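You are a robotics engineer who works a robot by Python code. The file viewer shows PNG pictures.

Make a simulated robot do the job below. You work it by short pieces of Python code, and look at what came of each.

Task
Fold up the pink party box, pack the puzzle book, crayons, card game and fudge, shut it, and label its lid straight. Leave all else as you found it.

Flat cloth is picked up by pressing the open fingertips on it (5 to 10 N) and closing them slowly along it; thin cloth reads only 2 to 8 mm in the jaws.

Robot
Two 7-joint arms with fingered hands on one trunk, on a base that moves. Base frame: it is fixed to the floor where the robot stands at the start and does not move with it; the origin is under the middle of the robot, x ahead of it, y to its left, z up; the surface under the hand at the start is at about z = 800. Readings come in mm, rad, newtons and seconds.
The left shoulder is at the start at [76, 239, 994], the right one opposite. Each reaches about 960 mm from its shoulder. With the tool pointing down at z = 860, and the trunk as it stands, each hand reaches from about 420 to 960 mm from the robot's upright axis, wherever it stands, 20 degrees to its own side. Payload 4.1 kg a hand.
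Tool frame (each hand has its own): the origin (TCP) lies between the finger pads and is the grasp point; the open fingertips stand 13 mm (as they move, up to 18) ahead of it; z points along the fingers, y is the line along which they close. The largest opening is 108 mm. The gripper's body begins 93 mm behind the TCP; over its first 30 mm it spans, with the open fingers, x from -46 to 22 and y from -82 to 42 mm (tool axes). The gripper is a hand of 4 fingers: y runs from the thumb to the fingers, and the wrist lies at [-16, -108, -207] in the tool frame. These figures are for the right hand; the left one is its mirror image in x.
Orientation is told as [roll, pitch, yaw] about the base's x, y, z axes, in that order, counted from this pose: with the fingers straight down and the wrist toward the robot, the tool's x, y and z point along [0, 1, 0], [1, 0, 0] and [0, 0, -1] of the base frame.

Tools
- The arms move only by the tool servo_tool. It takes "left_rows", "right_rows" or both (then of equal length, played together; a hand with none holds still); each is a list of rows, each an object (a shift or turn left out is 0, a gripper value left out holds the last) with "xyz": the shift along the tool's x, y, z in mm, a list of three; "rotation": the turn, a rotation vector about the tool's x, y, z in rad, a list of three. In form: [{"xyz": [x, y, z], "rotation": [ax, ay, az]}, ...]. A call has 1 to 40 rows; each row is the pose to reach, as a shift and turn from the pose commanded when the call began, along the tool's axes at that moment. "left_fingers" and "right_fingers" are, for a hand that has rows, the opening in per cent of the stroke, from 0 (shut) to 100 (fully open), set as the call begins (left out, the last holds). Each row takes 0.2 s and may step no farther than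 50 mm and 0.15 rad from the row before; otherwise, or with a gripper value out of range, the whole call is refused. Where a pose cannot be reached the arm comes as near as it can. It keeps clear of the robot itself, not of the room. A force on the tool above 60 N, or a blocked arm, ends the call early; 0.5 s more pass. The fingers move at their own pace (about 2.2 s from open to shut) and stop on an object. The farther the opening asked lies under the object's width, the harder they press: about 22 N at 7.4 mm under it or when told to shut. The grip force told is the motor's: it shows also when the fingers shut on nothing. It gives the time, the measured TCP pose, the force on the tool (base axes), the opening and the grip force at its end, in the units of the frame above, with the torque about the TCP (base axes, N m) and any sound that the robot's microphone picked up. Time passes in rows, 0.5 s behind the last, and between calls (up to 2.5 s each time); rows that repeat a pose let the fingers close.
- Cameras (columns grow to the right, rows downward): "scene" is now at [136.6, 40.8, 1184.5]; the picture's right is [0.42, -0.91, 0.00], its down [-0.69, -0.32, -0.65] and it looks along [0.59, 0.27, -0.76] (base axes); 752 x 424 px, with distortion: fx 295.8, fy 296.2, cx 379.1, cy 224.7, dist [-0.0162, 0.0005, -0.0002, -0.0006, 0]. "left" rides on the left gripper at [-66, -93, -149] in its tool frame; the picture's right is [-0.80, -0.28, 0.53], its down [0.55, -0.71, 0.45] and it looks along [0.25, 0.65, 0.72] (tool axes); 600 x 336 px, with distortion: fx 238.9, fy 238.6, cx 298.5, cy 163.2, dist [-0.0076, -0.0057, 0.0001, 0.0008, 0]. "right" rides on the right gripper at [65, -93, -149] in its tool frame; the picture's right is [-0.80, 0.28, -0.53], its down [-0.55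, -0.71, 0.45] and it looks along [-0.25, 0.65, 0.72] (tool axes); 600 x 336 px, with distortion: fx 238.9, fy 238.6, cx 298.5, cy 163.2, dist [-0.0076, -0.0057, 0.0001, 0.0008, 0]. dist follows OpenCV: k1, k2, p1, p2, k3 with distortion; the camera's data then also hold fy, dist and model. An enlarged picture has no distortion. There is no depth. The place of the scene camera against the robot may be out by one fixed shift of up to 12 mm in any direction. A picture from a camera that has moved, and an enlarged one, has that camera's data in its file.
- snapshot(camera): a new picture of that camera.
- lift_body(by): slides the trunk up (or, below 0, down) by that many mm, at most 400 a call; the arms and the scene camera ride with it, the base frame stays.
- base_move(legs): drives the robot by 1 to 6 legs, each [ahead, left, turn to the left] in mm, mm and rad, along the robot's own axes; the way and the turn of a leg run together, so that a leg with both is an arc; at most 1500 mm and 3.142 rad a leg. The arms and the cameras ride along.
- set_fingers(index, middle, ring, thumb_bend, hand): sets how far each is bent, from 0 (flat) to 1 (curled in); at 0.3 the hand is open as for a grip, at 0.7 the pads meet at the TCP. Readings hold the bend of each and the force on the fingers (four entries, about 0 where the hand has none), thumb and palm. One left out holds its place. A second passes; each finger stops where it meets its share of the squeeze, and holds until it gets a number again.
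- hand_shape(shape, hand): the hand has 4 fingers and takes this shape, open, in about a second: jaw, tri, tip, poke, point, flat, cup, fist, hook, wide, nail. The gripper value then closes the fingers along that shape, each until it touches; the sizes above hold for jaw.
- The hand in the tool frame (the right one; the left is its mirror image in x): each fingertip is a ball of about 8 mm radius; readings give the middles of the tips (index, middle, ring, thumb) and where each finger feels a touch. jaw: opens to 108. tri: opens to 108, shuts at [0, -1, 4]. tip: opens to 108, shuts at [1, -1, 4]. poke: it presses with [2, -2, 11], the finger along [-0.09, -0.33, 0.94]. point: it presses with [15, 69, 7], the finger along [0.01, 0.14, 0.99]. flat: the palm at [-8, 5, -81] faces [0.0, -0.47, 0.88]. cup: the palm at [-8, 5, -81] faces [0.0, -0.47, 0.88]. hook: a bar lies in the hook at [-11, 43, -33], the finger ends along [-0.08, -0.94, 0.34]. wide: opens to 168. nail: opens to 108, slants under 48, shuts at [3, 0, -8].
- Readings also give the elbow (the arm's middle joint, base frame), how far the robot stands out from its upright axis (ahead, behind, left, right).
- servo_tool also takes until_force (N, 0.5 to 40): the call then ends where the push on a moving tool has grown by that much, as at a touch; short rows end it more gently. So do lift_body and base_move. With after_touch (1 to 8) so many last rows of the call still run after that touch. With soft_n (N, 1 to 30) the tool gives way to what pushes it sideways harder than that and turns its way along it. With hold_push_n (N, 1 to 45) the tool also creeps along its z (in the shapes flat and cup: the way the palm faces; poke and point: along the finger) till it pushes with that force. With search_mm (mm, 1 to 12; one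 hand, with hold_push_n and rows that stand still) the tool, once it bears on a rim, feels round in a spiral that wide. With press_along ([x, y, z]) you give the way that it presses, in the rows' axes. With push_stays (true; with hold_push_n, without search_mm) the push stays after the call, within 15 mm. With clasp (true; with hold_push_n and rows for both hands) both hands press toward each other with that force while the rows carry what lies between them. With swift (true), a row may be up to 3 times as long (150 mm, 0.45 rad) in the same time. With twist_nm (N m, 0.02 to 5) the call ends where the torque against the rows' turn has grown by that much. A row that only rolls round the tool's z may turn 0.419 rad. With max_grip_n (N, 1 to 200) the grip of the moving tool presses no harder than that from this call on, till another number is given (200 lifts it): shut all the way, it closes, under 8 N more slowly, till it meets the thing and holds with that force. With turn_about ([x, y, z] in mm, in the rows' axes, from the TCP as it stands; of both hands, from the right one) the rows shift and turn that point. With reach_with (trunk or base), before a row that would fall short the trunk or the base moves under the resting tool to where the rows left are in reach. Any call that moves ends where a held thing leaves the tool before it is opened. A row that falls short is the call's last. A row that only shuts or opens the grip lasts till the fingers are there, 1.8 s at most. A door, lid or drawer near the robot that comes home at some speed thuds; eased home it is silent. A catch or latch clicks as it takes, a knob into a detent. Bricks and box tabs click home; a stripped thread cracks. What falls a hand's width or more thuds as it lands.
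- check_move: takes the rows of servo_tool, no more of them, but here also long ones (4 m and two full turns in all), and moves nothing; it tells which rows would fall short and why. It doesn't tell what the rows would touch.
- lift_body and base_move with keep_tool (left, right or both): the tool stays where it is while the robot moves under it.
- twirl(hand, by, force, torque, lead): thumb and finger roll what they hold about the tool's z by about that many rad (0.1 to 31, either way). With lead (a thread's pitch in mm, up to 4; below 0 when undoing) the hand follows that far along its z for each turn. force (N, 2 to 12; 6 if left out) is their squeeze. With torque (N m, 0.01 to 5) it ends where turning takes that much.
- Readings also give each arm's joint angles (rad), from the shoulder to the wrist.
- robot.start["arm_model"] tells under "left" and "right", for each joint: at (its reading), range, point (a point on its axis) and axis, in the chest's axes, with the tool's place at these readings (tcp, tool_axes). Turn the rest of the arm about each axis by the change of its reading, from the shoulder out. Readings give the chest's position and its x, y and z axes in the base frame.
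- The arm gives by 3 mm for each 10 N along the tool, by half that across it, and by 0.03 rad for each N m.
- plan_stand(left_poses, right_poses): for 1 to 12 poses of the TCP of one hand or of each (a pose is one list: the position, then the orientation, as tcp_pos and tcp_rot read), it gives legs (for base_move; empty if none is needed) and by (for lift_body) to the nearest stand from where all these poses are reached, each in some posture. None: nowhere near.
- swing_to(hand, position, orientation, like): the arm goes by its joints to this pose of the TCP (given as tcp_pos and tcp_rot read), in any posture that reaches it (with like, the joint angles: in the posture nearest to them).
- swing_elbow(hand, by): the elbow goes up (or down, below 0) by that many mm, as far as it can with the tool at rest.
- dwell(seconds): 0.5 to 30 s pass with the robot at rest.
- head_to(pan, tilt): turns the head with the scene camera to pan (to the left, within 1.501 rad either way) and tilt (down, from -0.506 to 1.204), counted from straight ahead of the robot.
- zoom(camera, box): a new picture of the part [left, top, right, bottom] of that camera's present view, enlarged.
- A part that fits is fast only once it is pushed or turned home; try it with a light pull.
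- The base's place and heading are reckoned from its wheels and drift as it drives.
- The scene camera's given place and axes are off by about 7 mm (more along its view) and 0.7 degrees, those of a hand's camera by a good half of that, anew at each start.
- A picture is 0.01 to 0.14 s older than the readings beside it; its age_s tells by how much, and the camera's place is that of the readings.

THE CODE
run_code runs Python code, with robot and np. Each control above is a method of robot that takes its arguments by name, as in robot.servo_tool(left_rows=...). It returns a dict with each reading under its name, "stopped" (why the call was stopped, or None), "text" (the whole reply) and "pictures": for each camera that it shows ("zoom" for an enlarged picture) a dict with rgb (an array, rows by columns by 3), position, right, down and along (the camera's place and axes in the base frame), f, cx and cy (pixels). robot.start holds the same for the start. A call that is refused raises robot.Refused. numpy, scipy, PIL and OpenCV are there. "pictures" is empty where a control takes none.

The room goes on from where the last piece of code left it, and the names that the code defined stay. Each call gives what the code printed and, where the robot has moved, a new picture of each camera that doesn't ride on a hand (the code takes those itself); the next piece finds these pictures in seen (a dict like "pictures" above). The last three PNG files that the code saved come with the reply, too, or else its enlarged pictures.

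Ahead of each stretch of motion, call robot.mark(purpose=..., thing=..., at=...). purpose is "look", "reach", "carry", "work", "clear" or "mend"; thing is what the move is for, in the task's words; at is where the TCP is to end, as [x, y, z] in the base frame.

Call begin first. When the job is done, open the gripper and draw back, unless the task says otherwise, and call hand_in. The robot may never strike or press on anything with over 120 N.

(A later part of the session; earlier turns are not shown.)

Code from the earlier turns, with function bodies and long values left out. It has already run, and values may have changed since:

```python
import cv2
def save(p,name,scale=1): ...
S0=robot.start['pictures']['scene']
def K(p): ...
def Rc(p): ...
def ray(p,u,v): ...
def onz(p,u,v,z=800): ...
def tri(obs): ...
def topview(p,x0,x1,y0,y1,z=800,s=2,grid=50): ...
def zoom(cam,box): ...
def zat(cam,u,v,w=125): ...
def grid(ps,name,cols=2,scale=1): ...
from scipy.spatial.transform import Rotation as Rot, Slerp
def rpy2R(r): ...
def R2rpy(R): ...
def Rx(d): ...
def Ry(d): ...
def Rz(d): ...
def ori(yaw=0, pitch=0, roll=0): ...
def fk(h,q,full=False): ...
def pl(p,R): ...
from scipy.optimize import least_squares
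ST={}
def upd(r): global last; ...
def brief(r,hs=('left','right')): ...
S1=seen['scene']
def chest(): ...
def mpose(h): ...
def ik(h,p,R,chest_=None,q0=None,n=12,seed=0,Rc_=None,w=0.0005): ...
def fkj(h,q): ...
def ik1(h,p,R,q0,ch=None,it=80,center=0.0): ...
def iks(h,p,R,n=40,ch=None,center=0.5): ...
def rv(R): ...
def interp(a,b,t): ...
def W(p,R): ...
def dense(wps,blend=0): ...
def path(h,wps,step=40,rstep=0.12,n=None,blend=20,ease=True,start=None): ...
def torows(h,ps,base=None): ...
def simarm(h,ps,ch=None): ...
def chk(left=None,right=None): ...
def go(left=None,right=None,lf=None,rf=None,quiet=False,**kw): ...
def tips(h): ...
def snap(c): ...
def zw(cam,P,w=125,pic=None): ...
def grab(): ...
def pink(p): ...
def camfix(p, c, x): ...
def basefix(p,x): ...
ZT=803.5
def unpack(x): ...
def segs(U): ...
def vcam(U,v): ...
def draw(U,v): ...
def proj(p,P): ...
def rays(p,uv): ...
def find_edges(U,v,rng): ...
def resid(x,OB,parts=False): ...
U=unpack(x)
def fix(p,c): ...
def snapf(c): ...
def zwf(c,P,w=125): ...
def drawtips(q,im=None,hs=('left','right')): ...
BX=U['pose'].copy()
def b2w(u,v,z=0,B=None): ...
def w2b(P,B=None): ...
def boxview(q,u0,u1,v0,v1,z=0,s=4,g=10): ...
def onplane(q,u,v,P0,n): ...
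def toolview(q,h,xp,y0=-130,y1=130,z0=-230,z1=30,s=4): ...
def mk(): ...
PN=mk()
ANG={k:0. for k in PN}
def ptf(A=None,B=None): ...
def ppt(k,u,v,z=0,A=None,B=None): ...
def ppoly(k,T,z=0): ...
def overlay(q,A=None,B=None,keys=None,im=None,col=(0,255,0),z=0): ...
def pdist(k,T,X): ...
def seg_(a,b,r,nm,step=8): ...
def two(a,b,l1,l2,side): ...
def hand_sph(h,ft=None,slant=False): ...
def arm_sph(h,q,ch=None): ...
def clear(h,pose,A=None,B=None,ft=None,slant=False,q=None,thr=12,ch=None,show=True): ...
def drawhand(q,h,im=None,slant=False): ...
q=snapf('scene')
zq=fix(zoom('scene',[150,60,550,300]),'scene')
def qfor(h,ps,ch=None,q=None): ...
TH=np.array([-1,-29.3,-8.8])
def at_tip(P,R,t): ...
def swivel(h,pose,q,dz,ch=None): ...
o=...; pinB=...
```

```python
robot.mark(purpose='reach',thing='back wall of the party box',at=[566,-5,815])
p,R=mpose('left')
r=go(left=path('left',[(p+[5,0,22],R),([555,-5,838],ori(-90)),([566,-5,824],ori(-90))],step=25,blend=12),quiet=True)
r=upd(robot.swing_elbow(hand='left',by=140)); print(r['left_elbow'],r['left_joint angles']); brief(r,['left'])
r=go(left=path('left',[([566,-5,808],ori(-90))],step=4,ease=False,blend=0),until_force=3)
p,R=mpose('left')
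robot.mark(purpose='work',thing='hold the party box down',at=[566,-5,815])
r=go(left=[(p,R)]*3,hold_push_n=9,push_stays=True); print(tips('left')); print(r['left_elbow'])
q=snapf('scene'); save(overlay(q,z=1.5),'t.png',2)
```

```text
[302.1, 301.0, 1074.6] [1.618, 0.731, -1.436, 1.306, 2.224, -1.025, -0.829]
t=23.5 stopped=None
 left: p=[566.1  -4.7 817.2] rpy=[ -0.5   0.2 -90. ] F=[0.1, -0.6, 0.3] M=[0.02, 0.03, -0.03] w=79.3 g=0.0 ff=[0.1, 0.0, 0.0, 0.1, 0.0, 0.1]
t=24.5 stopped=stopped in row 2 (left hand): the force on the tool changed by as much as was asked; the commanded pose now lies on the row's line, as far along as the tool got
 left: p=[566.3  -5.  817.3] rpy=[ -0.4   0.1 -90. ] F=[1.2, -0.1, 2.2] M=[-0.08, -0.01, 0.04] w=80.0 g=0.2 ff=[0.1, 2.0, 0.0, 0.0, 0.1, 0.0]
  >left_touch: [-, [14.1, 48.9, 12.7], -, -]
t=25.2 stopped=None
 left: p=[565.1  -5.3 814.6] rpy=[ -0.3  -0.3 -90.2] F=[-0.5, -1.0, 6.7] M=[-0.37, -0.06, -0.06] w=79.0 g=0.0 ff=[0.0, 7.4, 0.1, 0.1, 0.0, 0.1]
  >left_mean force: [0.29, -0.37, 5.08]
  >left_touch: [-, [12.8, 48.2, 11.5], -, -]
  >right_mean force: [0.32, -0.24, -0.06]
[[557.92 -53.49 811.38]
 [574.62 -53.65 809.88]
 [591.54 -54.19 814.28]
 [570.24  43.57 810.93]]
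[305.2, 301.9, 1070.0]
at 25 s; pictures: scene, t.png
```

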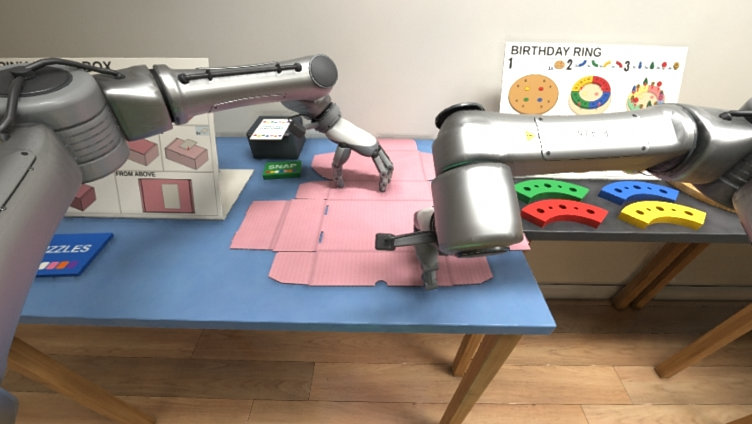

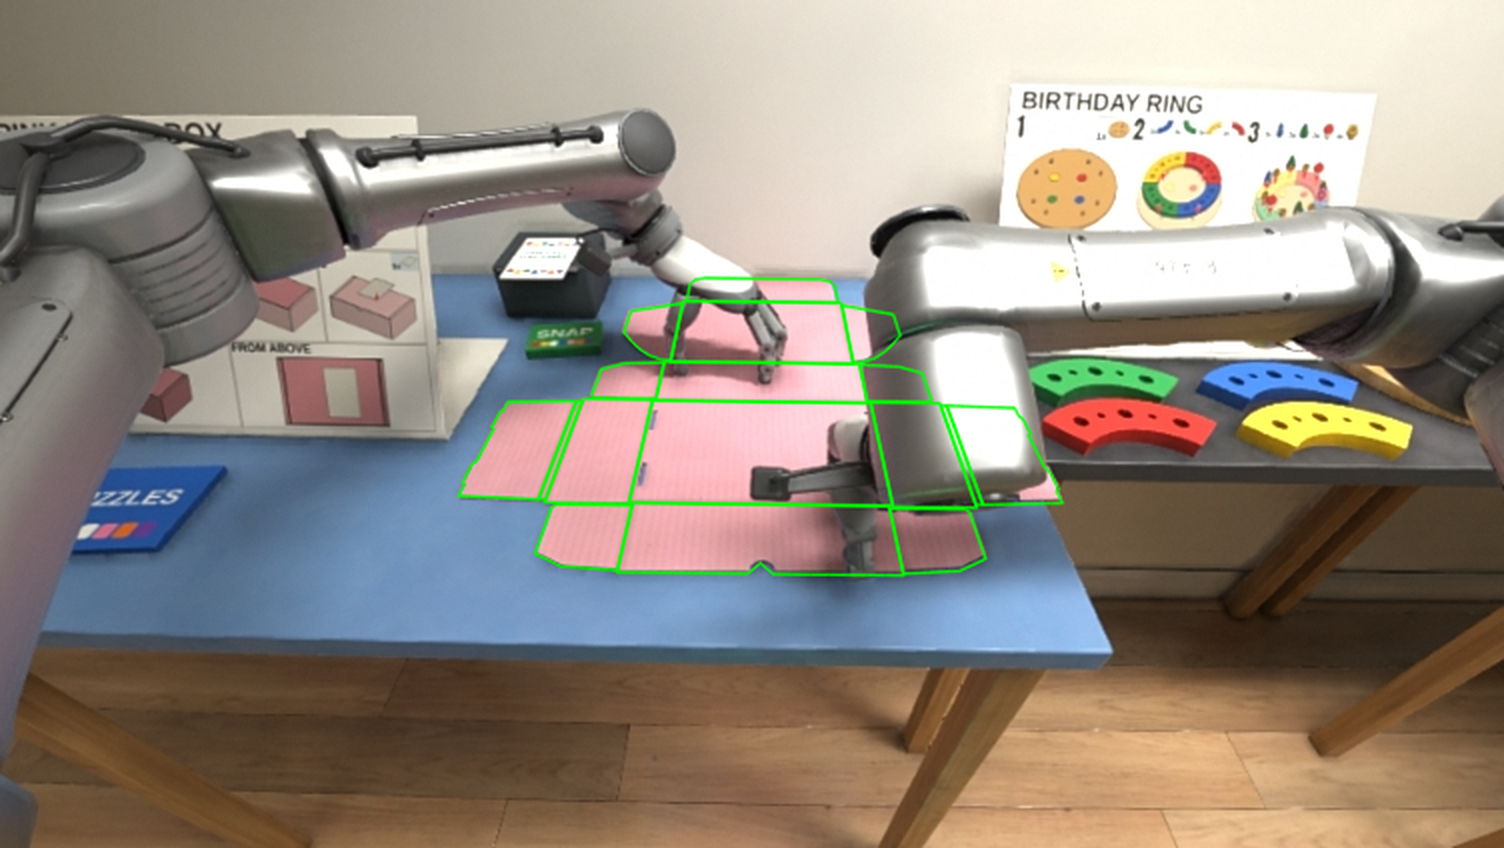

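```python
p,R=mpose('left')
r=go(left=[(p,Rx(-0.5)@R),(p,Rx(-1.0)@R),(p,Rx(-1.0)@R),(p,Rx(-1.0)@R)],hold_push_n=11,push_stays=True)
robot.mark(purpose='carry',thing='slide the party box to the table edge',at=[400,-5,815])
r=upd(robot.base_move(legs=[[-166,0,0]])); brief(r); print(r['robot x, y, heading'],r['chest position'],r['chest axes'])
q=snapf('scene'); save(overlay(q,B=BX+[-166,0,0],z=1.5),'t.png',2)
```

```text
t=26.5 stopped=None
 left: p=[565.3  -5.6 815.1] rpy=[ -0.1  -0.9 -90. ] F=[-0.6, -0.7, 10.8] M=[0.17, -0.07, 0.05] w=82.7 g=0.0 ff=[0.0, 4.1, 0.1, 0.1, 7.1, 0.1]
  >left_mean force: [0.24, -1.01, 11.04]
  >left_touch: [-, [11.9, 47.5, 13.1], -, [1.7, -54.1, 12.6]]
  >right_mean force: [-0.29, -0.17, 0.09]
t=28.5 stopped=None
 left: p=[395.5  -4.7 815.9] rpy=[ -0.1  -0.9 -90. ] F=[-0.3, 1.0, 10.8] M=[-0.03, -0.09, -0.02] w=81.6 g=0.1 ff=[0.1, 5.8, 0.0, 0.1, 4.7, 0.1]
 right: p=[ 157.9 -119.6  815.3] rpy=[ 0.  -0.1 -0.3] F=[-0.2, -0.6, 0.2] M=[0.01, -0.01, 0.01] w=27.7 g=0.0 ff=[0.0, 0.1, 0.0, 0.0, 0.0, 0.0]
  >left_touch: [-, [13.8, 49.1, 13.0], -, [2.6, -55.8, 12.0]]
[-318.8, -50.7, -0.003] [-315.8, -48.6, 991.4] [[1.0, -0.0046, -0.0033], [0.0046, 1.0, 0.0], [0.0033, 0.0, 1.0]]
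at 29 s; pictures: scene, t.png
```

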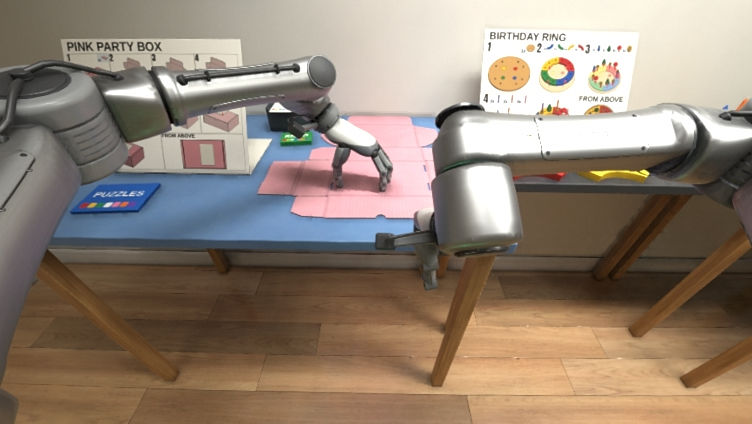

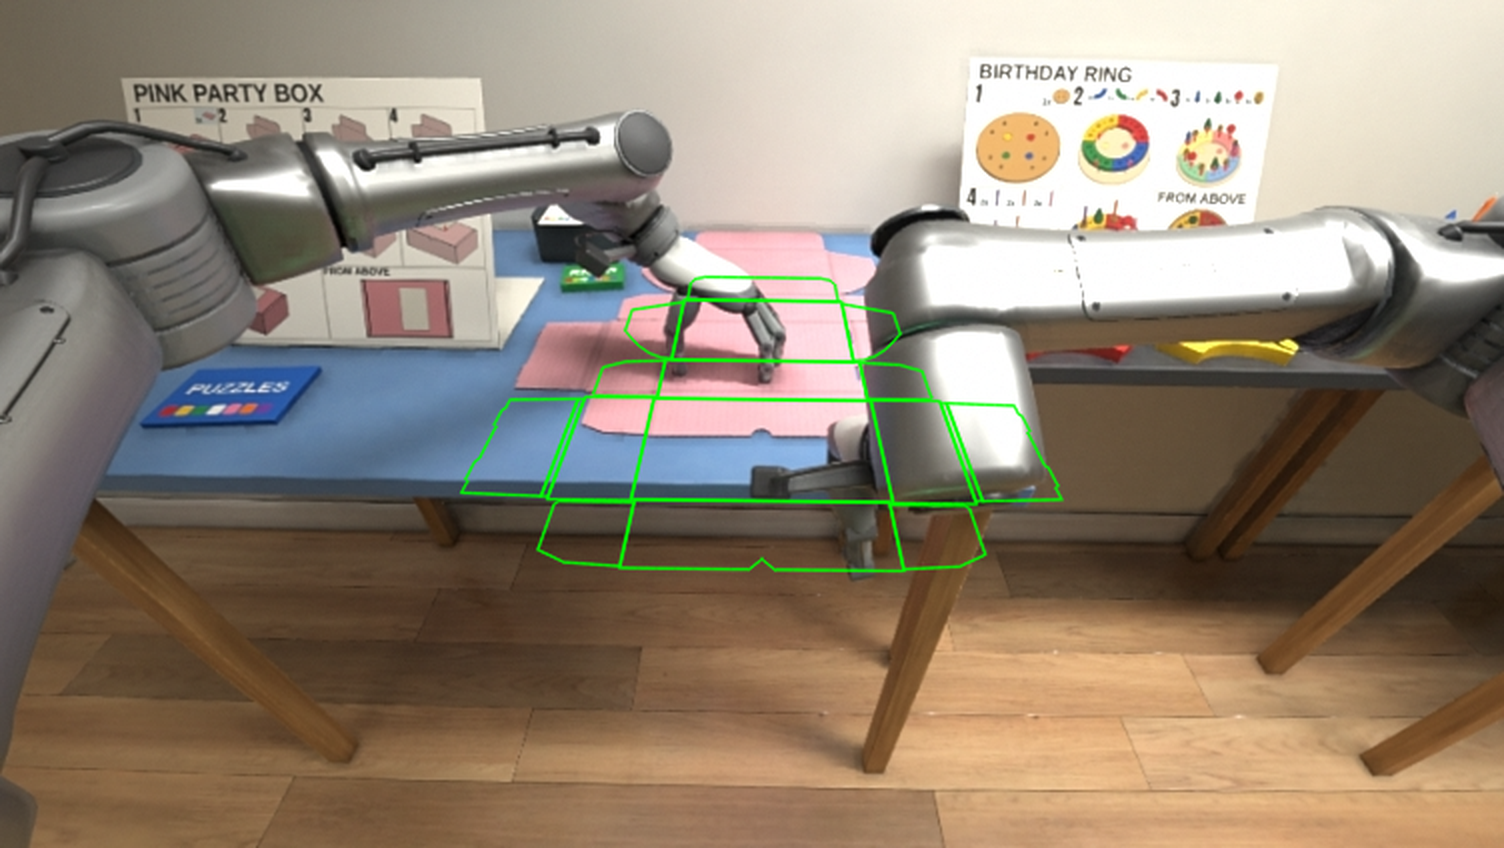

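```python
robot.mark(purpose='mend',thing='take a new hold on the party box with the finger pads',at=[455,-25,815])
p,R=mpose('left')
PL=path('left',[(p+[8,-2,16],R),([450,-25,834],ori(-88,0,0)),([455,-25,823],ori(-88,0,0))],step=20,blend=8)
print(qfor('left',PL)[-1])
r=go(left=PL,lf=100); print(r['left_fingertips'],r['left_elbow'])
Rp=Rx(-1.0)@ori(-88)
r=go(left=path('left',[([455,-25,808],Rp)],step=4,ease=False,blend=0),until_force=3)
p,R=mpose('left')
robot.mark(purpose='carry',thing='slide the party box to the table edge',at=[289,-25,815])
r=go(left=[(p,R)]*2+[(p+[-d_,0,0],R) for d_ in(3,10,20,30,40)],hold_push_n=8,push_stays=True); print(r['left_fingertips'])
q=snapf('scene'); zq=zwf('scene',b2w(0,-20),260); save(overlay(zq,z=1.5),'t.png',2)
```

```text
(array([ 1.62,  0.51, -1.35,  0.86,  2.22, -1.19, -0.97]), 5.253213940916221e-05, array([ 153.68,  219.84, 1052.69]), 0.6167209415814656)
t=30.3 stopped=None
 left: p=[455.  -25.3 822.1] rpy=[ -0.1   0.  -88.3] F=[-0.6, 0.5, -0.1] M=[-0.02, 0.03, 0.02] w=105.2 g=0.1 ff=[0.0, 0.0, 0.1, 0.0, 0.1, 0.1]
[[-7.8, 55.2, 5.2], [10.0, 61.9, 4.7], [27.5, 62.4, -0.5], [7.2, -61.9, 1.2]] [153.0, 231.5, 1053.5]
t=31.5 stopped=stopped in row 3 (left hand): the force on the tool changed by as much as was asked; the commanded pose now lies on the row's line, as far along as the tool got
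 left: p=[455.3 -25.5 814.6] rpy=[ -0.1  -0.5 -88.2] F=[-0.1, -0.5, -1.0] M=[-0.03, 0.0, -0.02] w=105.2 g=0.0 ff=[0.1, 0.1, 0.1, 0.0, 0.0, 0.0]
t=33.4 stopped=None
 left: p=[417.6 -25.  813.8] rpy=[  0.2  -1.1 -87.8] F=[2.9, -0.5, 6.5] M=[-0.36, -0.12, 0.11] w=103.3 g=0.0 ff=[0.0, 5.9, 0.0, 0.1, 0.8, 0.0]
  >left_touch: [-, [10.7, 66.2, 11.7], -, [6.5, -61.7, 8.8]]
[[-8.0, 62.3, 2.9], [9.2, 63.2, 3.7], [27.5, 62.4, -0.5], [7.2, -61.9, 1.2]]
at 33 s; pictures: scene, t.png
```

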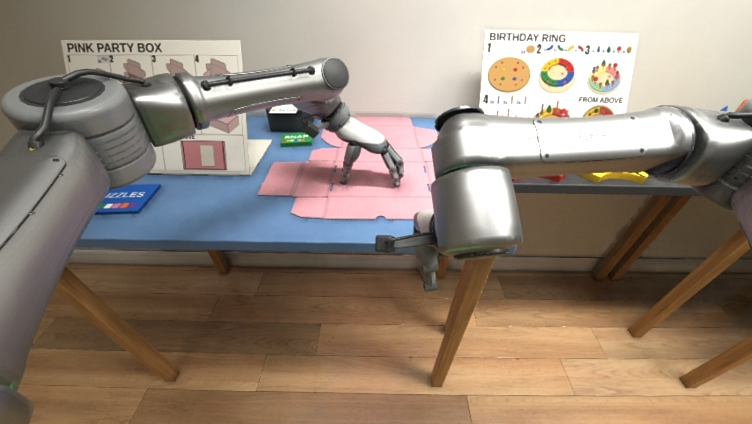

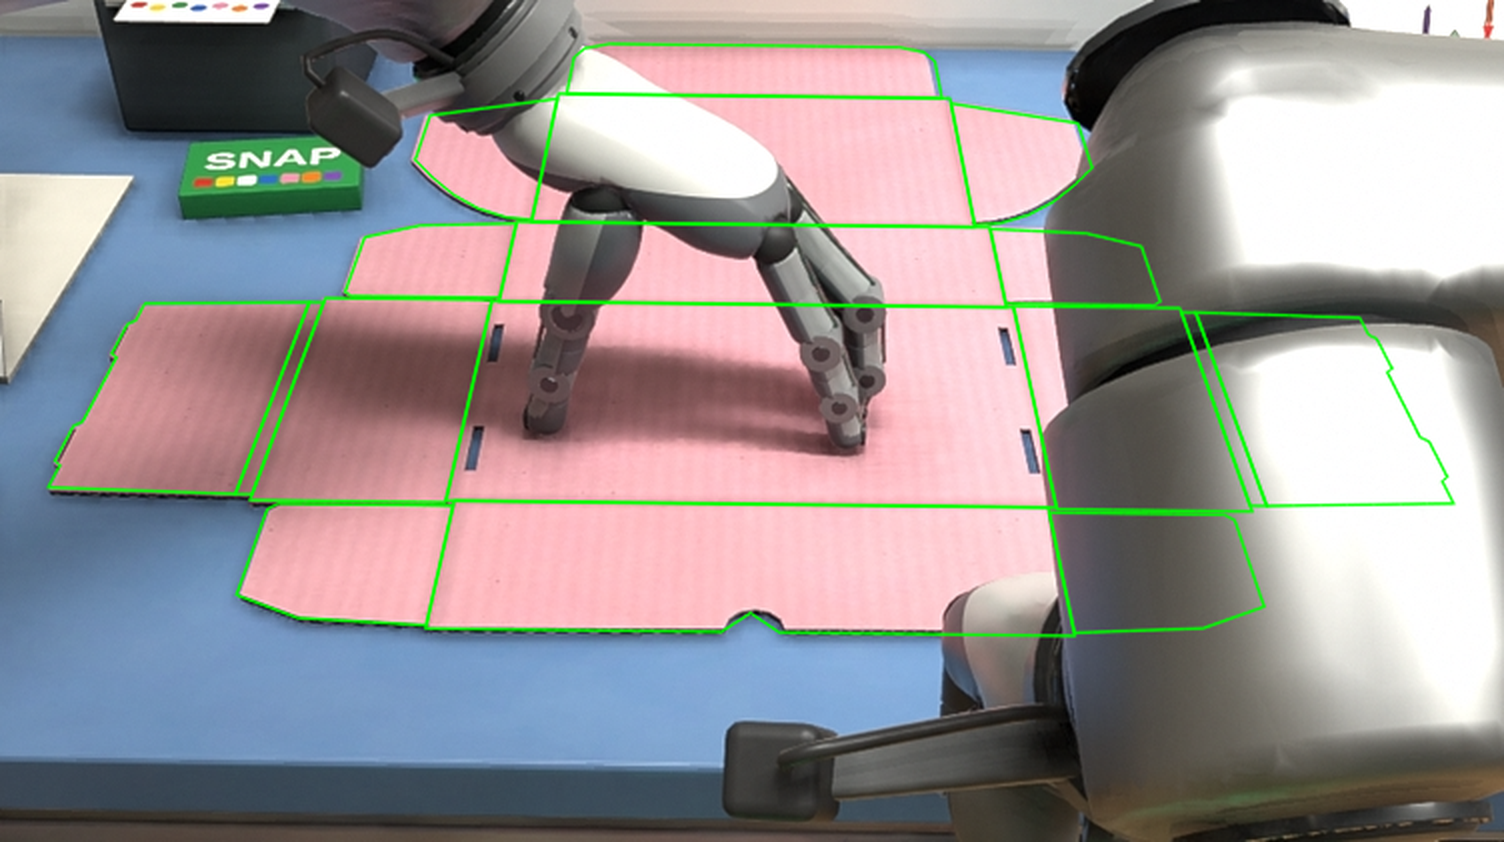

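```python
robot.mark(purpose='mend',thing='take a new hold on the party box with the finger pads',at=[440,10,790])
p,R=mpose('left'); FT=np.array(ST['left_fingertips']); MID=np.array([1,62.5,4.0])
Rn=ori(-88,-25)
PL=path('left',[(p+[0,0,12],R),at_tip([435,-52,826],Rn,MID),at_tip([435,-52,818],Rn,MID)],step=20,blend=6)
print(qfor('left',PL)[-1]); print(min(min((pp+FT@RR.T)[:,2]) for pp,RR in PL))
r=go(left=PL); print(tips('left'))
r=go(left=path('left',[at_tip([435,-52,803],Rn,MID)],step=4,ease=False,blend=0),until_force=3)
p,R=mpose('left'); dn=[float(v) for v in R.T@[0,0,-1.]]
robot.mark(purpose='carry',thing='slide the party box to the table edge',at=list(map(float,p+[-166,0,0])))
r=go(left=[(p,R)]*2+[(p+[-d_,0,0],R) for d_ in(3,10,20,30)],hold_push_n=6,push_stays=True,press_along=dn); print(r['left_fingertips'],tips('left'))
zq=zwf('scene',b2w(0,-20),260); save(overlay(zq,z=1.5),'t.png',2)
```

```text
(array([ 1.33,  0.71, -1.09,  1.08,  2.4 , -1.04, -1.19]), 0.0018266341064537357, array([129.15, 324.9 , 980.32]), 0.42845190637578145)
767.9639500431596
t=35.2 stopped=stopped in row 6 (left hand): the force on the tool passed its limit at 63 N (the readings are from after the stop); the commanded pose is now the measured one
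 left: p=[426.5   4.5 831.2] rpy=[ -0.3 -17.5 -86.5] F=[2.1, -2.4, 10.1] M=[0.56, -0.15, -0.18] w=104.9 g=0.1 ff=[0.0, 0.0, 0.0, 0.1, 13.9, 0.0]
  >left_touch: [-, -, -, [3.6, -69.0, 7.2]]
[[420.97 -52.22 843.93]
 [440.16 -51.51 843.77]
 [458.43 -49.99 849.  ]
 [430.06  63.5  811.43]]
t=36.0 stopped=stopped in row 2 (left hand): the force on the tool changed by as much as was asked; the commanded pose now lies on the row's line, as far along as the tool got
 left: p=[427.9   5.6 832.4] rpy=[ -0.1 -17.9 -86.7] F=[1.0, -0.3, 4.5] M=[0.22, -0.07, -0.09] w=101.1 g=0.1 ff=[0.0, 0.1, 0.0, 0.1, 4.0, 0.0]
  >left_touch: [-, -, -, [3.5, -66.6, 9.4]]
t=37.8 stopped=None
 left: p=[397.4   3.9 831.8] rpy=[  0.  -18.7 -86.9] F=[0.9, -1.5, 2.4] M=[0.19, -0.02, -0.05] w=102.2 g=0.0 ff=[0.0, 0.0, 0.0, 0.0, 3.8, 0.0]
  >left_touch: [-, -, -, [7.2, -57.7, 9.3]]
[[-9.0, 57.5, 4.8], [10.2, 57.9, 5.0], [28.5, 59.1, -0.2], [7.5, -54.4, 2.9]] [[391.48 -52.5  845.72]
 [410.68 -51.89 845.66]
 [428.92 -50.36 850.97]
 [402.12  54.82 811.58]]
at 38 s; hardest force stop 63 N; pictures: scene, t.png
```

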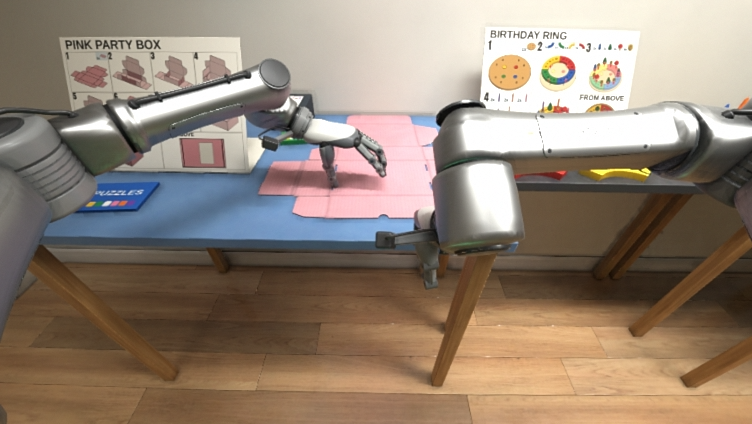

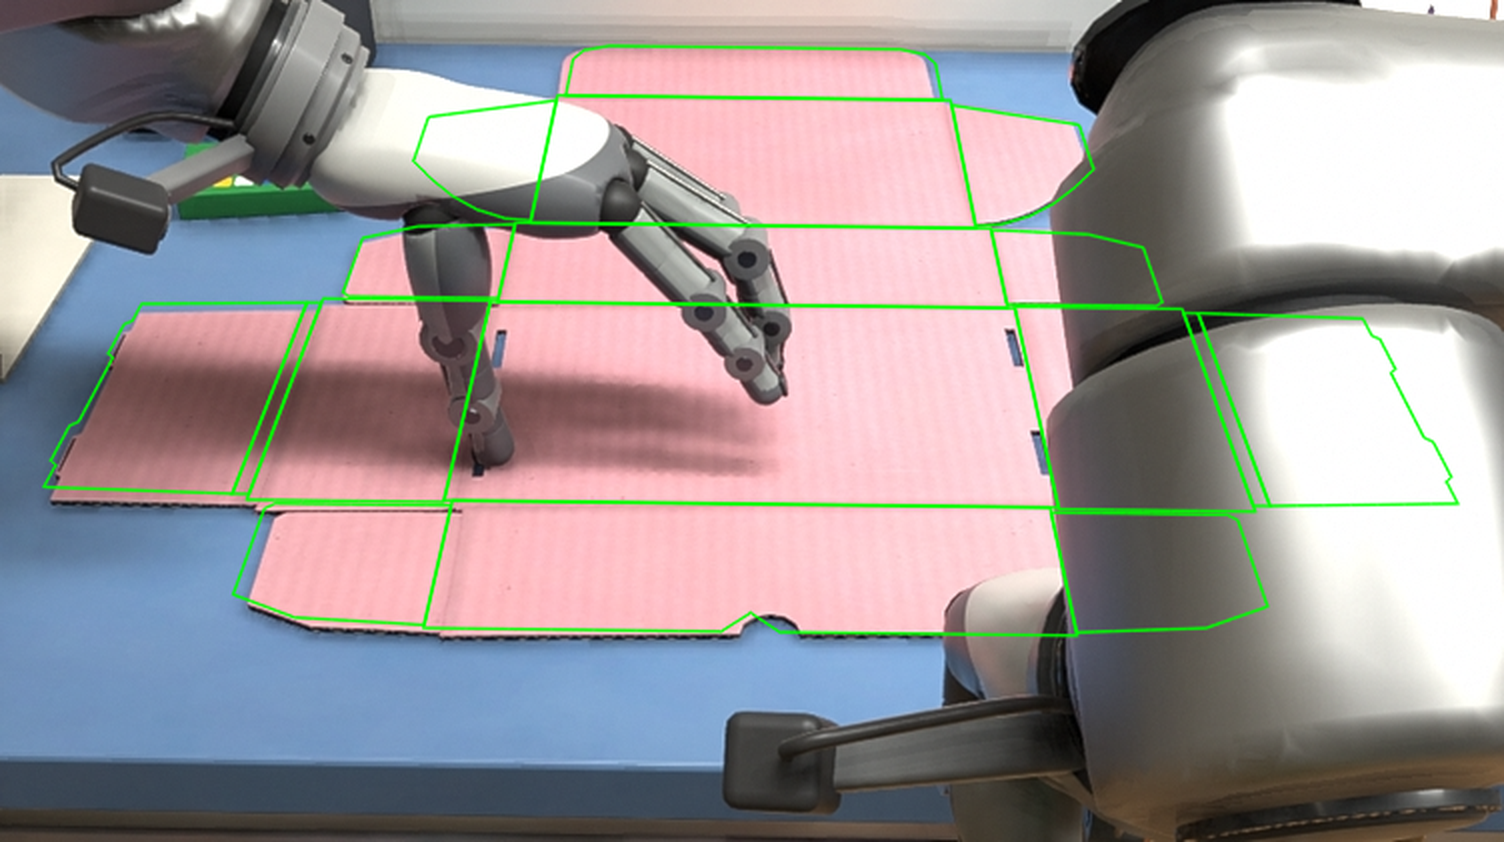

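```python
def tabclear(h,ps,ft=None,slant=False):
    S=hand_sph(h,ft,slant); A=np.array([s[0] for s in S]); r=np.array([s[1] for s in S]); m=1e9
    for p,R in ps:
        X=p+A@R.T
        dx=np.maximum(0,TX0+0.0155*X[:,1]-X[:,0]); dy=np.maximum(0,-313-X[:,1]); dz=np.maximum(0,np.maximum(X[:,2]-800.5,772-X[:,2]))
        m=min(m,(np.sqrt(dx**2+dy**2+dz**2)-r).min())
    return m
TX0=231.5
_go=go
def go(left=None,right=None,minc=None,**kw):
    for h,ps in(('left',left),('right',right)):
        if not ps: continue
        c=tabclear(h,ps); c0=tabclear(h,[mpose(h)])
        lim=minc if minc is not None else (-9 if ('until_force' in kw or 'hold_push_n' in kw) else min(2,c0-1))
        if c<lim: raise RuntimeError(f'{h}: table clearance {c:.1f}')
        o=qfor(h,ps); e=max(k[1] for k in o)
        if e>0.02: raise RuntimeError(f'{h}: reach error {e:.3f} q={o[-1][0]}')
    return _go(left=left,right=right,**kw)
robot.mark(purpose='mend',thing='take a new hold on the party box with the finger pads',at=[440,-50,800])
p,R=mpose('left')
r=go(left=path('left',[(p+[3,-2,14],R),([438,-50,836],ori(-88))],step=25,blend=8))
r=upd(robot.hand_shape(shape='wide',hand='left')); brief(r,['left']); print(r['left_fingertips'],tips('left'))
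zq=zwf('scene',mpose('left')[0]+[0,0,20],160); save(drawtips(zq),'t.png',2)
```

```text
t=39.0 stopped=None
 left: p=[435.  -53.3 835.1] rpy=[ -0.7  -0.3 -87.7] F=[-0.2, 0.0, 0.1] M=[0.03, -0.03, 0.02] w=100.9 g=0.1 ff=[0.0, 0.0, 0.0, 0.0, 0.1, 0.0]
t=40.0 stopped=None
 left: p=[436.3 -52.2 834.3] rpy=[ -0.3  -0.4 -87.7] F=[1.1, -0.8, -1.3] M=[0.0, 0.0, -0.03] w=164.4 g=0.2 ff=[0.0, 0.1, 0.1, 0.1, 0.0, 0.0]
[[-9.4, 90.1, -17.6], [9.8, 91.3, -17.6], [28.2, 89.9, -20.9], [10.3, -88.8, -15.4]] [[ 430.58 -142.47  852.58]
 [ 449.81 -142.91  852.49]
 [ 468.15 -140.76  855.69]
 [ 443.13   37.05  849.03]]
at 40 s; pictures: scene, t.png
```

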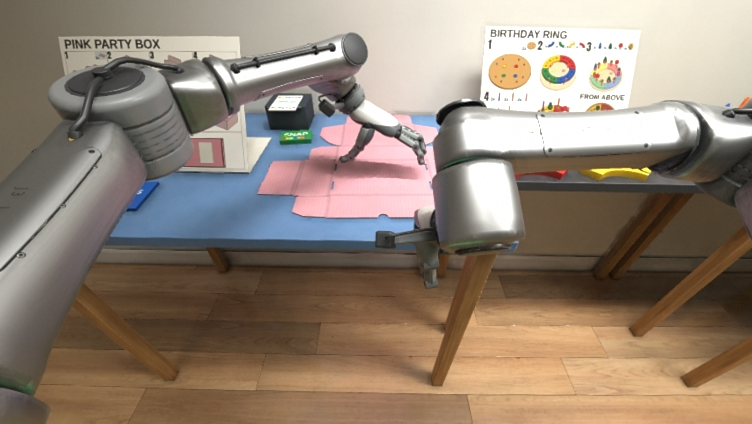

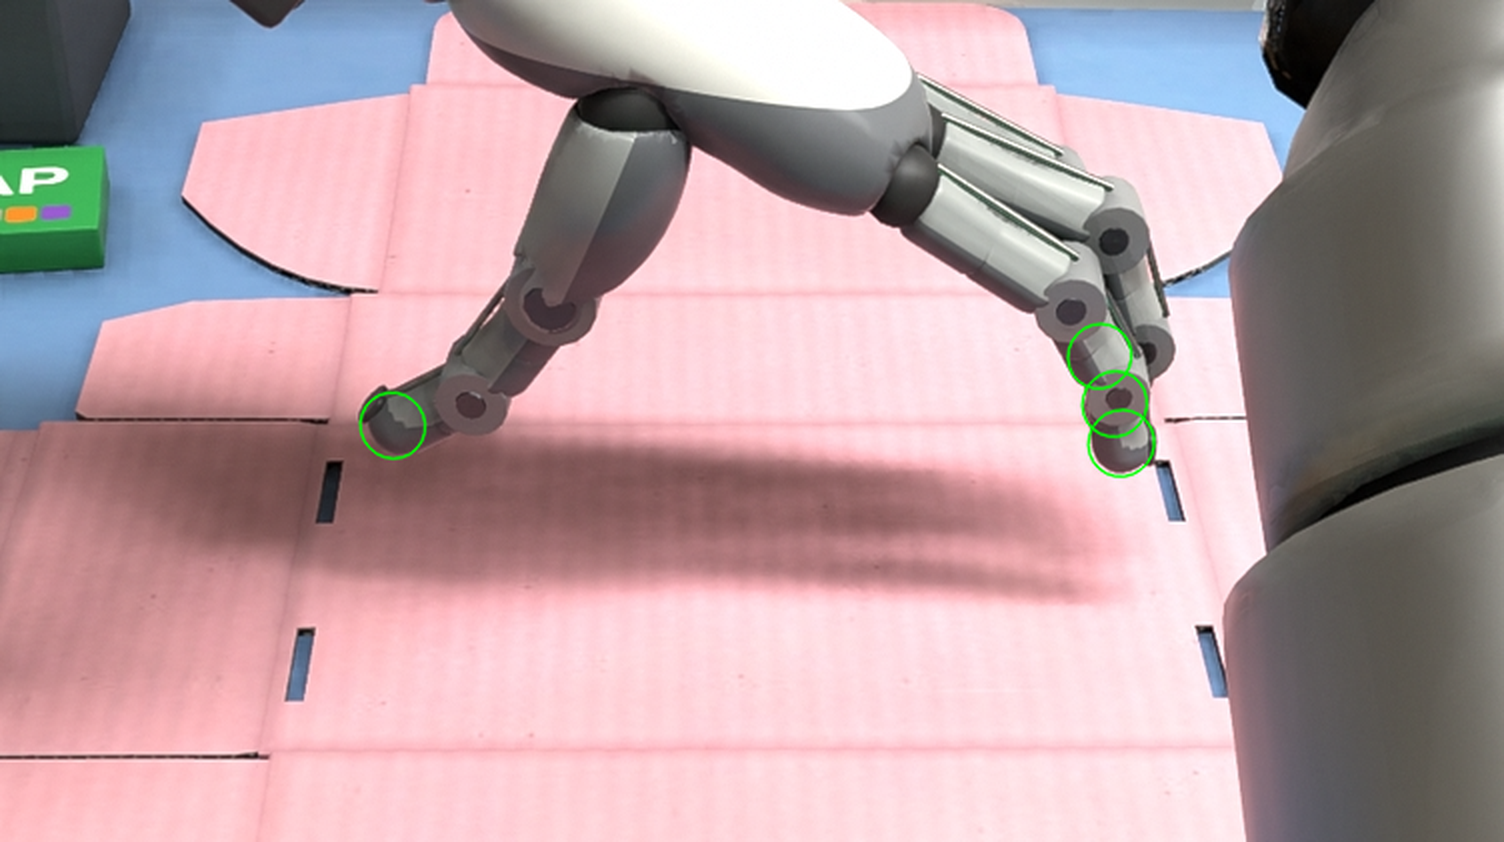

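```python
r=upd(robot.set_fingers(index=0.06,middle=0.06,ring=0.06,hand='left')); print(r['left_fingertips'],r['left_bend']); print(tips('left'))
zq=zwf('scene',mpose('left')[0]+[0,0,20],160); save(drawtips(zq),'t.png',2)
```

```text
[[-12.4, 96.8, -18.7], [11.7, 95.5, -7.1], [33.3, 98.7, -18.1], [10.3, -88.8, -15.4]] [0.06, 0.13, 0.06, 0.0]
[[ 427.55 -148.48  854.14]
 [ 451.52 -146.31  842.41]
 [ 473.29 -148.57  853.32]
 [ 442.83   37.85  849.43]]
at 42 s; pictures: scene, t.png
```

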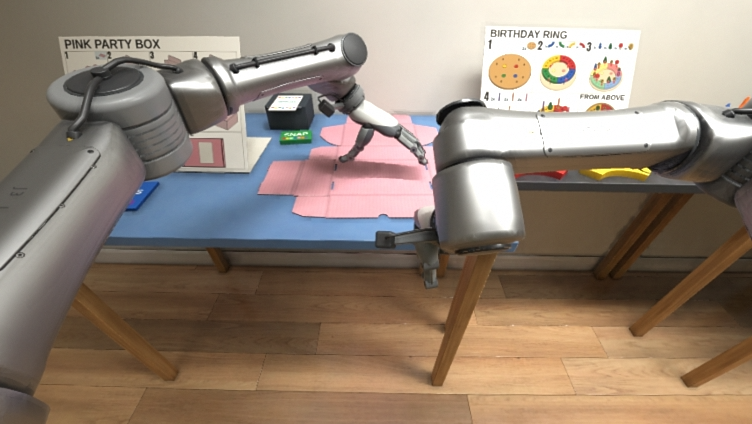

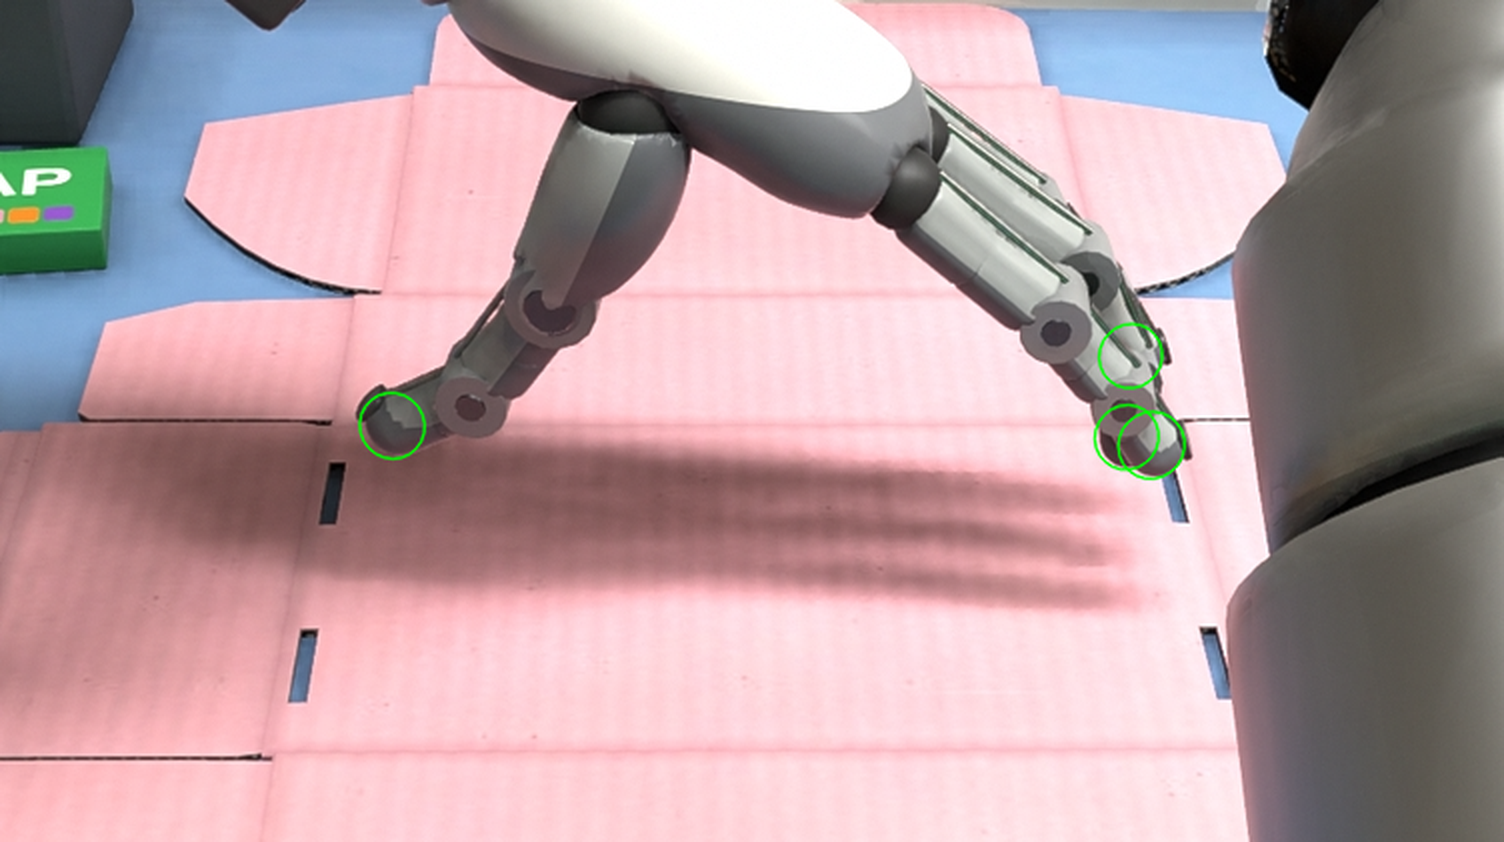

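```python
Rw=ori(-88,0.0)
r=go(left=path('left',[([436,-48,808],Rw)],step=15,blend=0),minc=-5); print(tips('left'))
r=go(left=path('left',[([436,-48,792],Rw)],step=4,ease=False,blend=0),until_force=3); print(tips('left'))
p,R=mpose('left')
robot.mark(purpose='carry',thing='slide the party box to the table edge',at=list(map(float,p+[-166,0,0])))
r=go(left=[(p,R)]*2+[(p+[-d_,0,0],R) for d_ in(3,10,20,30)],hold_push_n=6,push_stays=True); print(r['left_fingertips'],tips('left'))
zq=zwf('scene',b2w(0,-20),260); save(overlay(zq,z=1.5),'t.png',2)
```

```text
t=43.0 stopped=None
 left: p=[438.3 -48.3 805.2] rpy=[  0.1   0.1 -88.2] F=[-0.2, 0.6, 0.2] M=[-0.01, -0.03, 0.02] w=172.4 g=0.1 ff=[0.0, 0.0, 0.0, 0.0, 0.2, 0.0]
[[ 429.66 -145.63  822.48]
 [ 452.95 -154.51  818.32]
 [ 474.59 -145.95  823.27]
 [ 445.83   40.76  820.71]]
t=44.9 stopped=stopped in row 4 (left hand): the force on the tool changed by as much as was asked; the commanded pose now lies on the row's line, as far along as the tool got
 left: p=[435.3 -48.7 797.6] rpy=[  0.3  -0.5 -87.9] F=[0.6, -1.8, 1.9] M=[-0.2, -0.01, -0.07] w=172.8 g=1.2 ff=[0.1, 2.0, 0.0, 0.1, 0.2, 0.1]
  >left_touch: [-, [10.7, 104.9, -6.1], -, -]
[[ 427.09 -145.9   815.81]
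 [ 449.98 -153.03  810.3 ]
 [ 472.01 -145.98  816.75]
 [ 442.31   41.05  813.45]]
t=46.6 stopped=None
 left: p=[406.6 -46.4 795.7] rpy=[  0.4  -0.5 -87.7] F=[1.6, 0.4, 5.3] M=[-0.27, -0.08, 0.13] w=173.3 g=2.5 ff=[0.1, 3.5, 0.0, 0.0, 1.4, 0.1]
  >left_touch: [-, [10.8, 106.0, -7.2], -, [9.2, -89.9, -9.0]]
[[-11.6, 97.0, -17.4], [11.3, 105.8, -12.9], [33.3, 98.7, -18.1], [10.3, -89.3, -16.6]] [[ 398.74 -143.63  813.89]
 [ 422.01 -151.55  809.63]
 [ 443.67 -143.53  814.92]
 [ 413.22   43.38  811.57]]
at 47 s; pictures: scene, t.png
```

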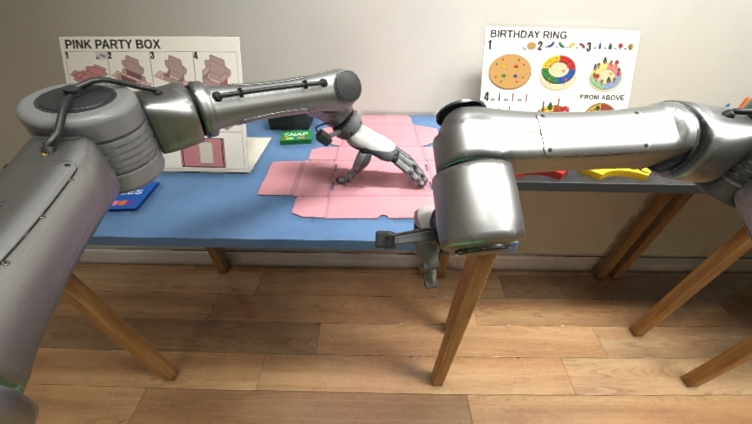

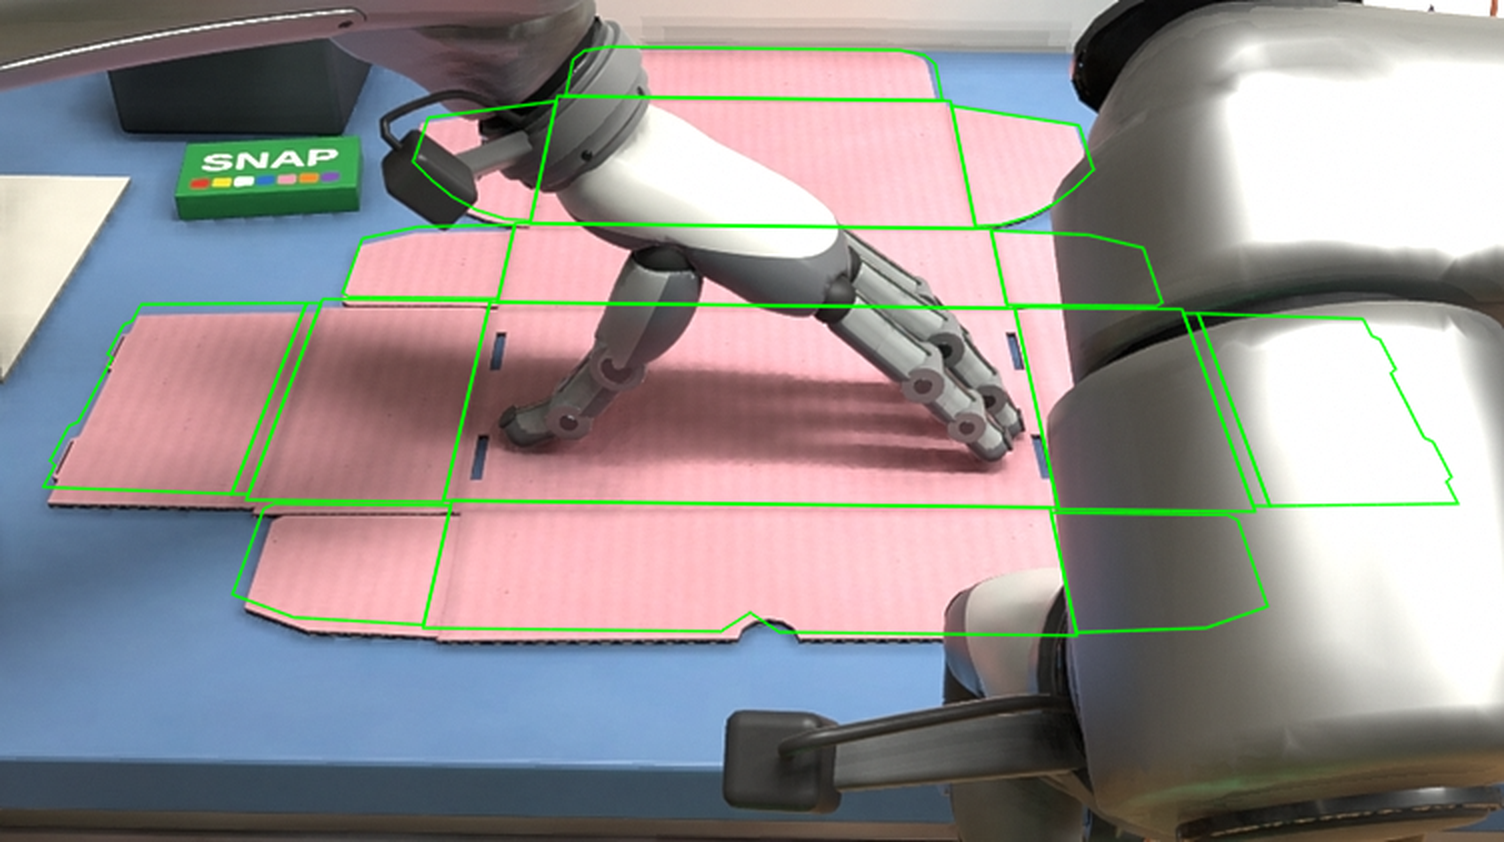

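```python
def fitflat(pics,B0,segmask=None):
    U2=dict(U); U2['base']=np.zeros(3); B=np.array(B0,float)
    for rng in(8,4,2):
        U2['pose']=B; OB=[]
        for c,pq in pics:
            o=find_edges(U2,(c,pq,0),rng)
            if segmask is not None and len(o): o=o[[segmask(int(i)) for i in o[:,0]]]
            if len(o):
                q=fix(pq,c); r=rays(pq,o[:,1:])@Rc(q).T; P=q['position']+r*((ZT-q['position'][2])/r[:,2:]); OB.append((o[:,0].astype(int),P))
        idx=np.concatenate([o[0] for o in OB]); P=np.vstack([o[1] for o in OB])
        def f(b):
            U2['pose']=b; S=segs(U2); A=S[idx,0]; t=S[idx,1]-A; t/=np.linalg.norm(t,axis=1)[:,None]
            return (P-A)[:,0]*t[:,1]-(P-A)[:,1]*t[:,0]
        s=least_squares(f,B,loss='cauchy',f_scale=0.5,x_scale=[1,1,.005]); B=s.x
    print('pose',B[:2],round(np.degrees(B[2]),2),'n',len(idx),'med',round(float(np.median(np.abs(s.fun))),2))
    return B
BX=fitflat([('scene',zoom('scene',[250,110,450,225]))],BX+[-3,-2,0.02])
def sheet_clear(h,ps):
    # instruction sheet: leaning plate + foot, as a wedge; neighbour's things as a box
    m=1e9; o=qfor(h,ps)
    for (p,R),k in zip(ps,o):
        S=[(p+R@a,r) for a,r,n in hand_sph(h)]+[(a,r) for a,r,n in arm_sph(h,k[0])]
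        X=np.array([s[0] for s in S]); r=np.array([s[1] for s in S])
        m=min(m,(sheet_d(X)-r).min())
    return m
print(tri([(fix(S1,'scene'),209.5,58),(fix(snap('scene'),'scene'),240.5,39)]))
print(tri([(basefix(fix(S0,'scene'),U['base']),380,4),(fix(S1,'scene'),209.5,58)]))
print(onz(fix(S1,'scene'),222.5,218.5,801),onz(fix(S1,'scene'),25,213,801))
```

```text
pose [445.5  -53.41] 0.62 n 66 med 0.17
(array([ 616.11,  270.23, 1061.42]), [1.7, 1.7])
(array([ 603.06,  263.97, 1066.31]), [0.5, 0.5])
[464.17 276.16 801.  ] [477.59 702.28 801.  ]
at 47 s; pictures: 156_zoom.png
```

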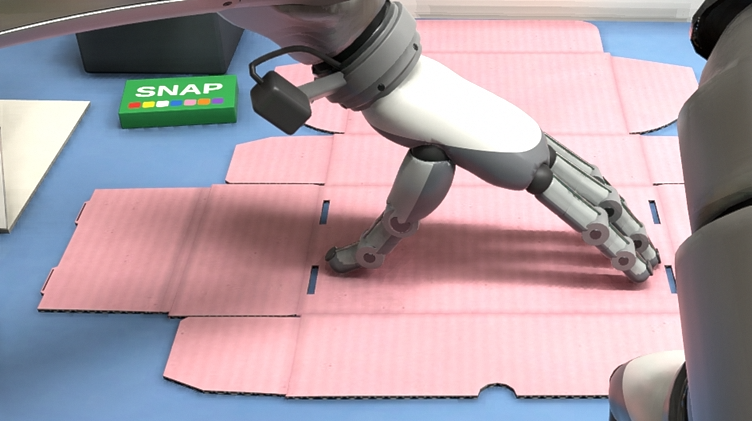

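```python
def boxd(X,lo,hi): 
    return np.linalg.norm(np.maximum(0,np.maximum(np.array(lo)-X,X-np.array(hi))),axis=1)
def sheet_d(X):
    o=np.array([458,264,801.]); e1=np.array([14,441,0.]); e1/=np.linalg.norm(e1); e2=np.array([143,-4,267.]); e2-=e1*(e1@e2); L2=np.linalg.norm(e2); e2/=L2; n=np.cross(e1,e2)
    Lc=(X-o)@np.array([e1,e2,n]).T
    d=boxd(Lc,[0,0,-2],[442,L2,4])
    return np.minimum.reduce([d,boxd(X,[460,264,800],[655,706,804]),boxd(X,[430,-1300,760],[840,-335,830]),boxd(X,[615,-800,800],[840,-325,1075]),boxd(X,[835,-2000,0],[900,2000,2000]),boxd(X,[700,165,800],[815,290,890])])
robot.mark(purpose='reach',thing='far edges of the party box side walls',at=[475,168,812])
p,R=mpose('left')
r=go(left=path('left',[(p+[0,2,22],R),([425,10,862],ori(-68))],step=35,blend=10))
r=upd(robot.hand_shape(shape='nail',hand='left')); print(r['left_fingertips'])
IDX={'left':np.array([-1.4,59.6,3.6]),'right':np.array([1.4,59.6,3.6])}
RL_=ori(-10,6); RR_=ori(0,6)
hl=b2w(222,90,0); hr=b2w(-222,90,0)
PL=path('left',[at_tip(hl+[-5,-10,45],RL_,IDX['left']),at_tip(hl+[0,0,16],RL_,IDX['left'])],blend=20)
p,R=mpose('right')
PR=path('right',[(p+[10,-5,40],R),([300,-215,875],ori(0,3)),at_tip(hr+[-8,0,45],RR_,IDX['right']),at_tip(hr+[0,0,16],RR_,IDX['right'])],blend=25)
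print(len(PL),len(PR),sheet_clear('left',PL),sheet_clear('right',PR)); simarm('left',PL); simarm('right',PR)
```

```text
t=47.4 stopped=stopped in row 3 (left hand): the held thing left the tool; the commanded pose is now the measured one
 left: p=[405.6 -44.8 811.2] rpy=[ -0.1   0.1 -87.4] F=[0.5, -0.3, -0.6] M=[-0.01, -0.04, -0.02] w=171.3 g=0.0 ff=[0.0, 0.0, 0.0, 0.0, 0.1, 0.1]
[[0.3, 61.1, 2.3], [9.0, -4.0, -48.4], [26.7, -7.8, -53.8], [7.9, -62.0, 0.4]]
15 13 36.80541886914601 39.050059481770234
left sim: q [ 1.8   0.94 -1.92  1.47  1.61 -0.74  0.78] margin 0.61 err 0.0 elbow [  94.  355. 1137.] min elbow z 1057
right sim: q [ 1.44  0.85 -1.15  1.03 -1.83  1.19 -2.65] margin 0.26 err 0.0 elbow [ 111. -466. 1027.] min elbow z 1027
at 49 s; pictures: scene
```

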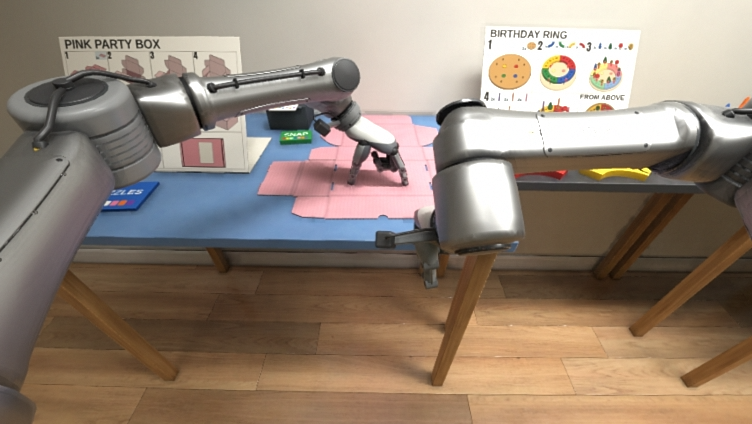

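```python
brief(last); print(tips('left'))
_go2=go
def go(left=None,right=None,okstop=False,**kw):
    r=_go2(left=left,right=right,**kw)
    if r['stopped'] and not okstop and not('until_force' in kw and 'as much as was asked' in r['stopped']):
        raise RuntimeError('stopped: '+r['stopped'])
    return r
BX=fitflat([('scene',zoom('scene',[250,110,450,225]))],BX)
```

```text
t=48.3 stopped=None
 left: p=[406.3 -45.  811.5] rpy=[  0.    0.  -87.4] F=[0.3, 0.2, 1.1] M=[0.01, -0.07, 0.01] w=98.4 g=0.1 ff=[0.5, 0.0, 0.0, 0.0, 0.5, 0.1]
 right: p=[ 159.2 -120.5  813. ] rpy=[ 0.   0.1 -0.3] F=[-0.1, 0.0, 0.4] M=[0.0, 0.05, -0.02] w=27.7 g=0.1 ff=[0.1, 0.1, 0.0, 0.1, 0.0, 0.1]
  >left_touch: [[0.2, 62.3, 9.5], -, -, [7.9, -62.1, 9.1]]
[[ 409.34 -106.03  809.2 ]
 [ 415.11  -40.6   859.9 ]
 [ 432.62  -36.01  865.3 ]
 [ 411.42   17.29  811.1 ]]
pose [445.47 -53.06] 0.56 n 62 med 0.2
at 49 s; pictures: 161_zoom.png
```

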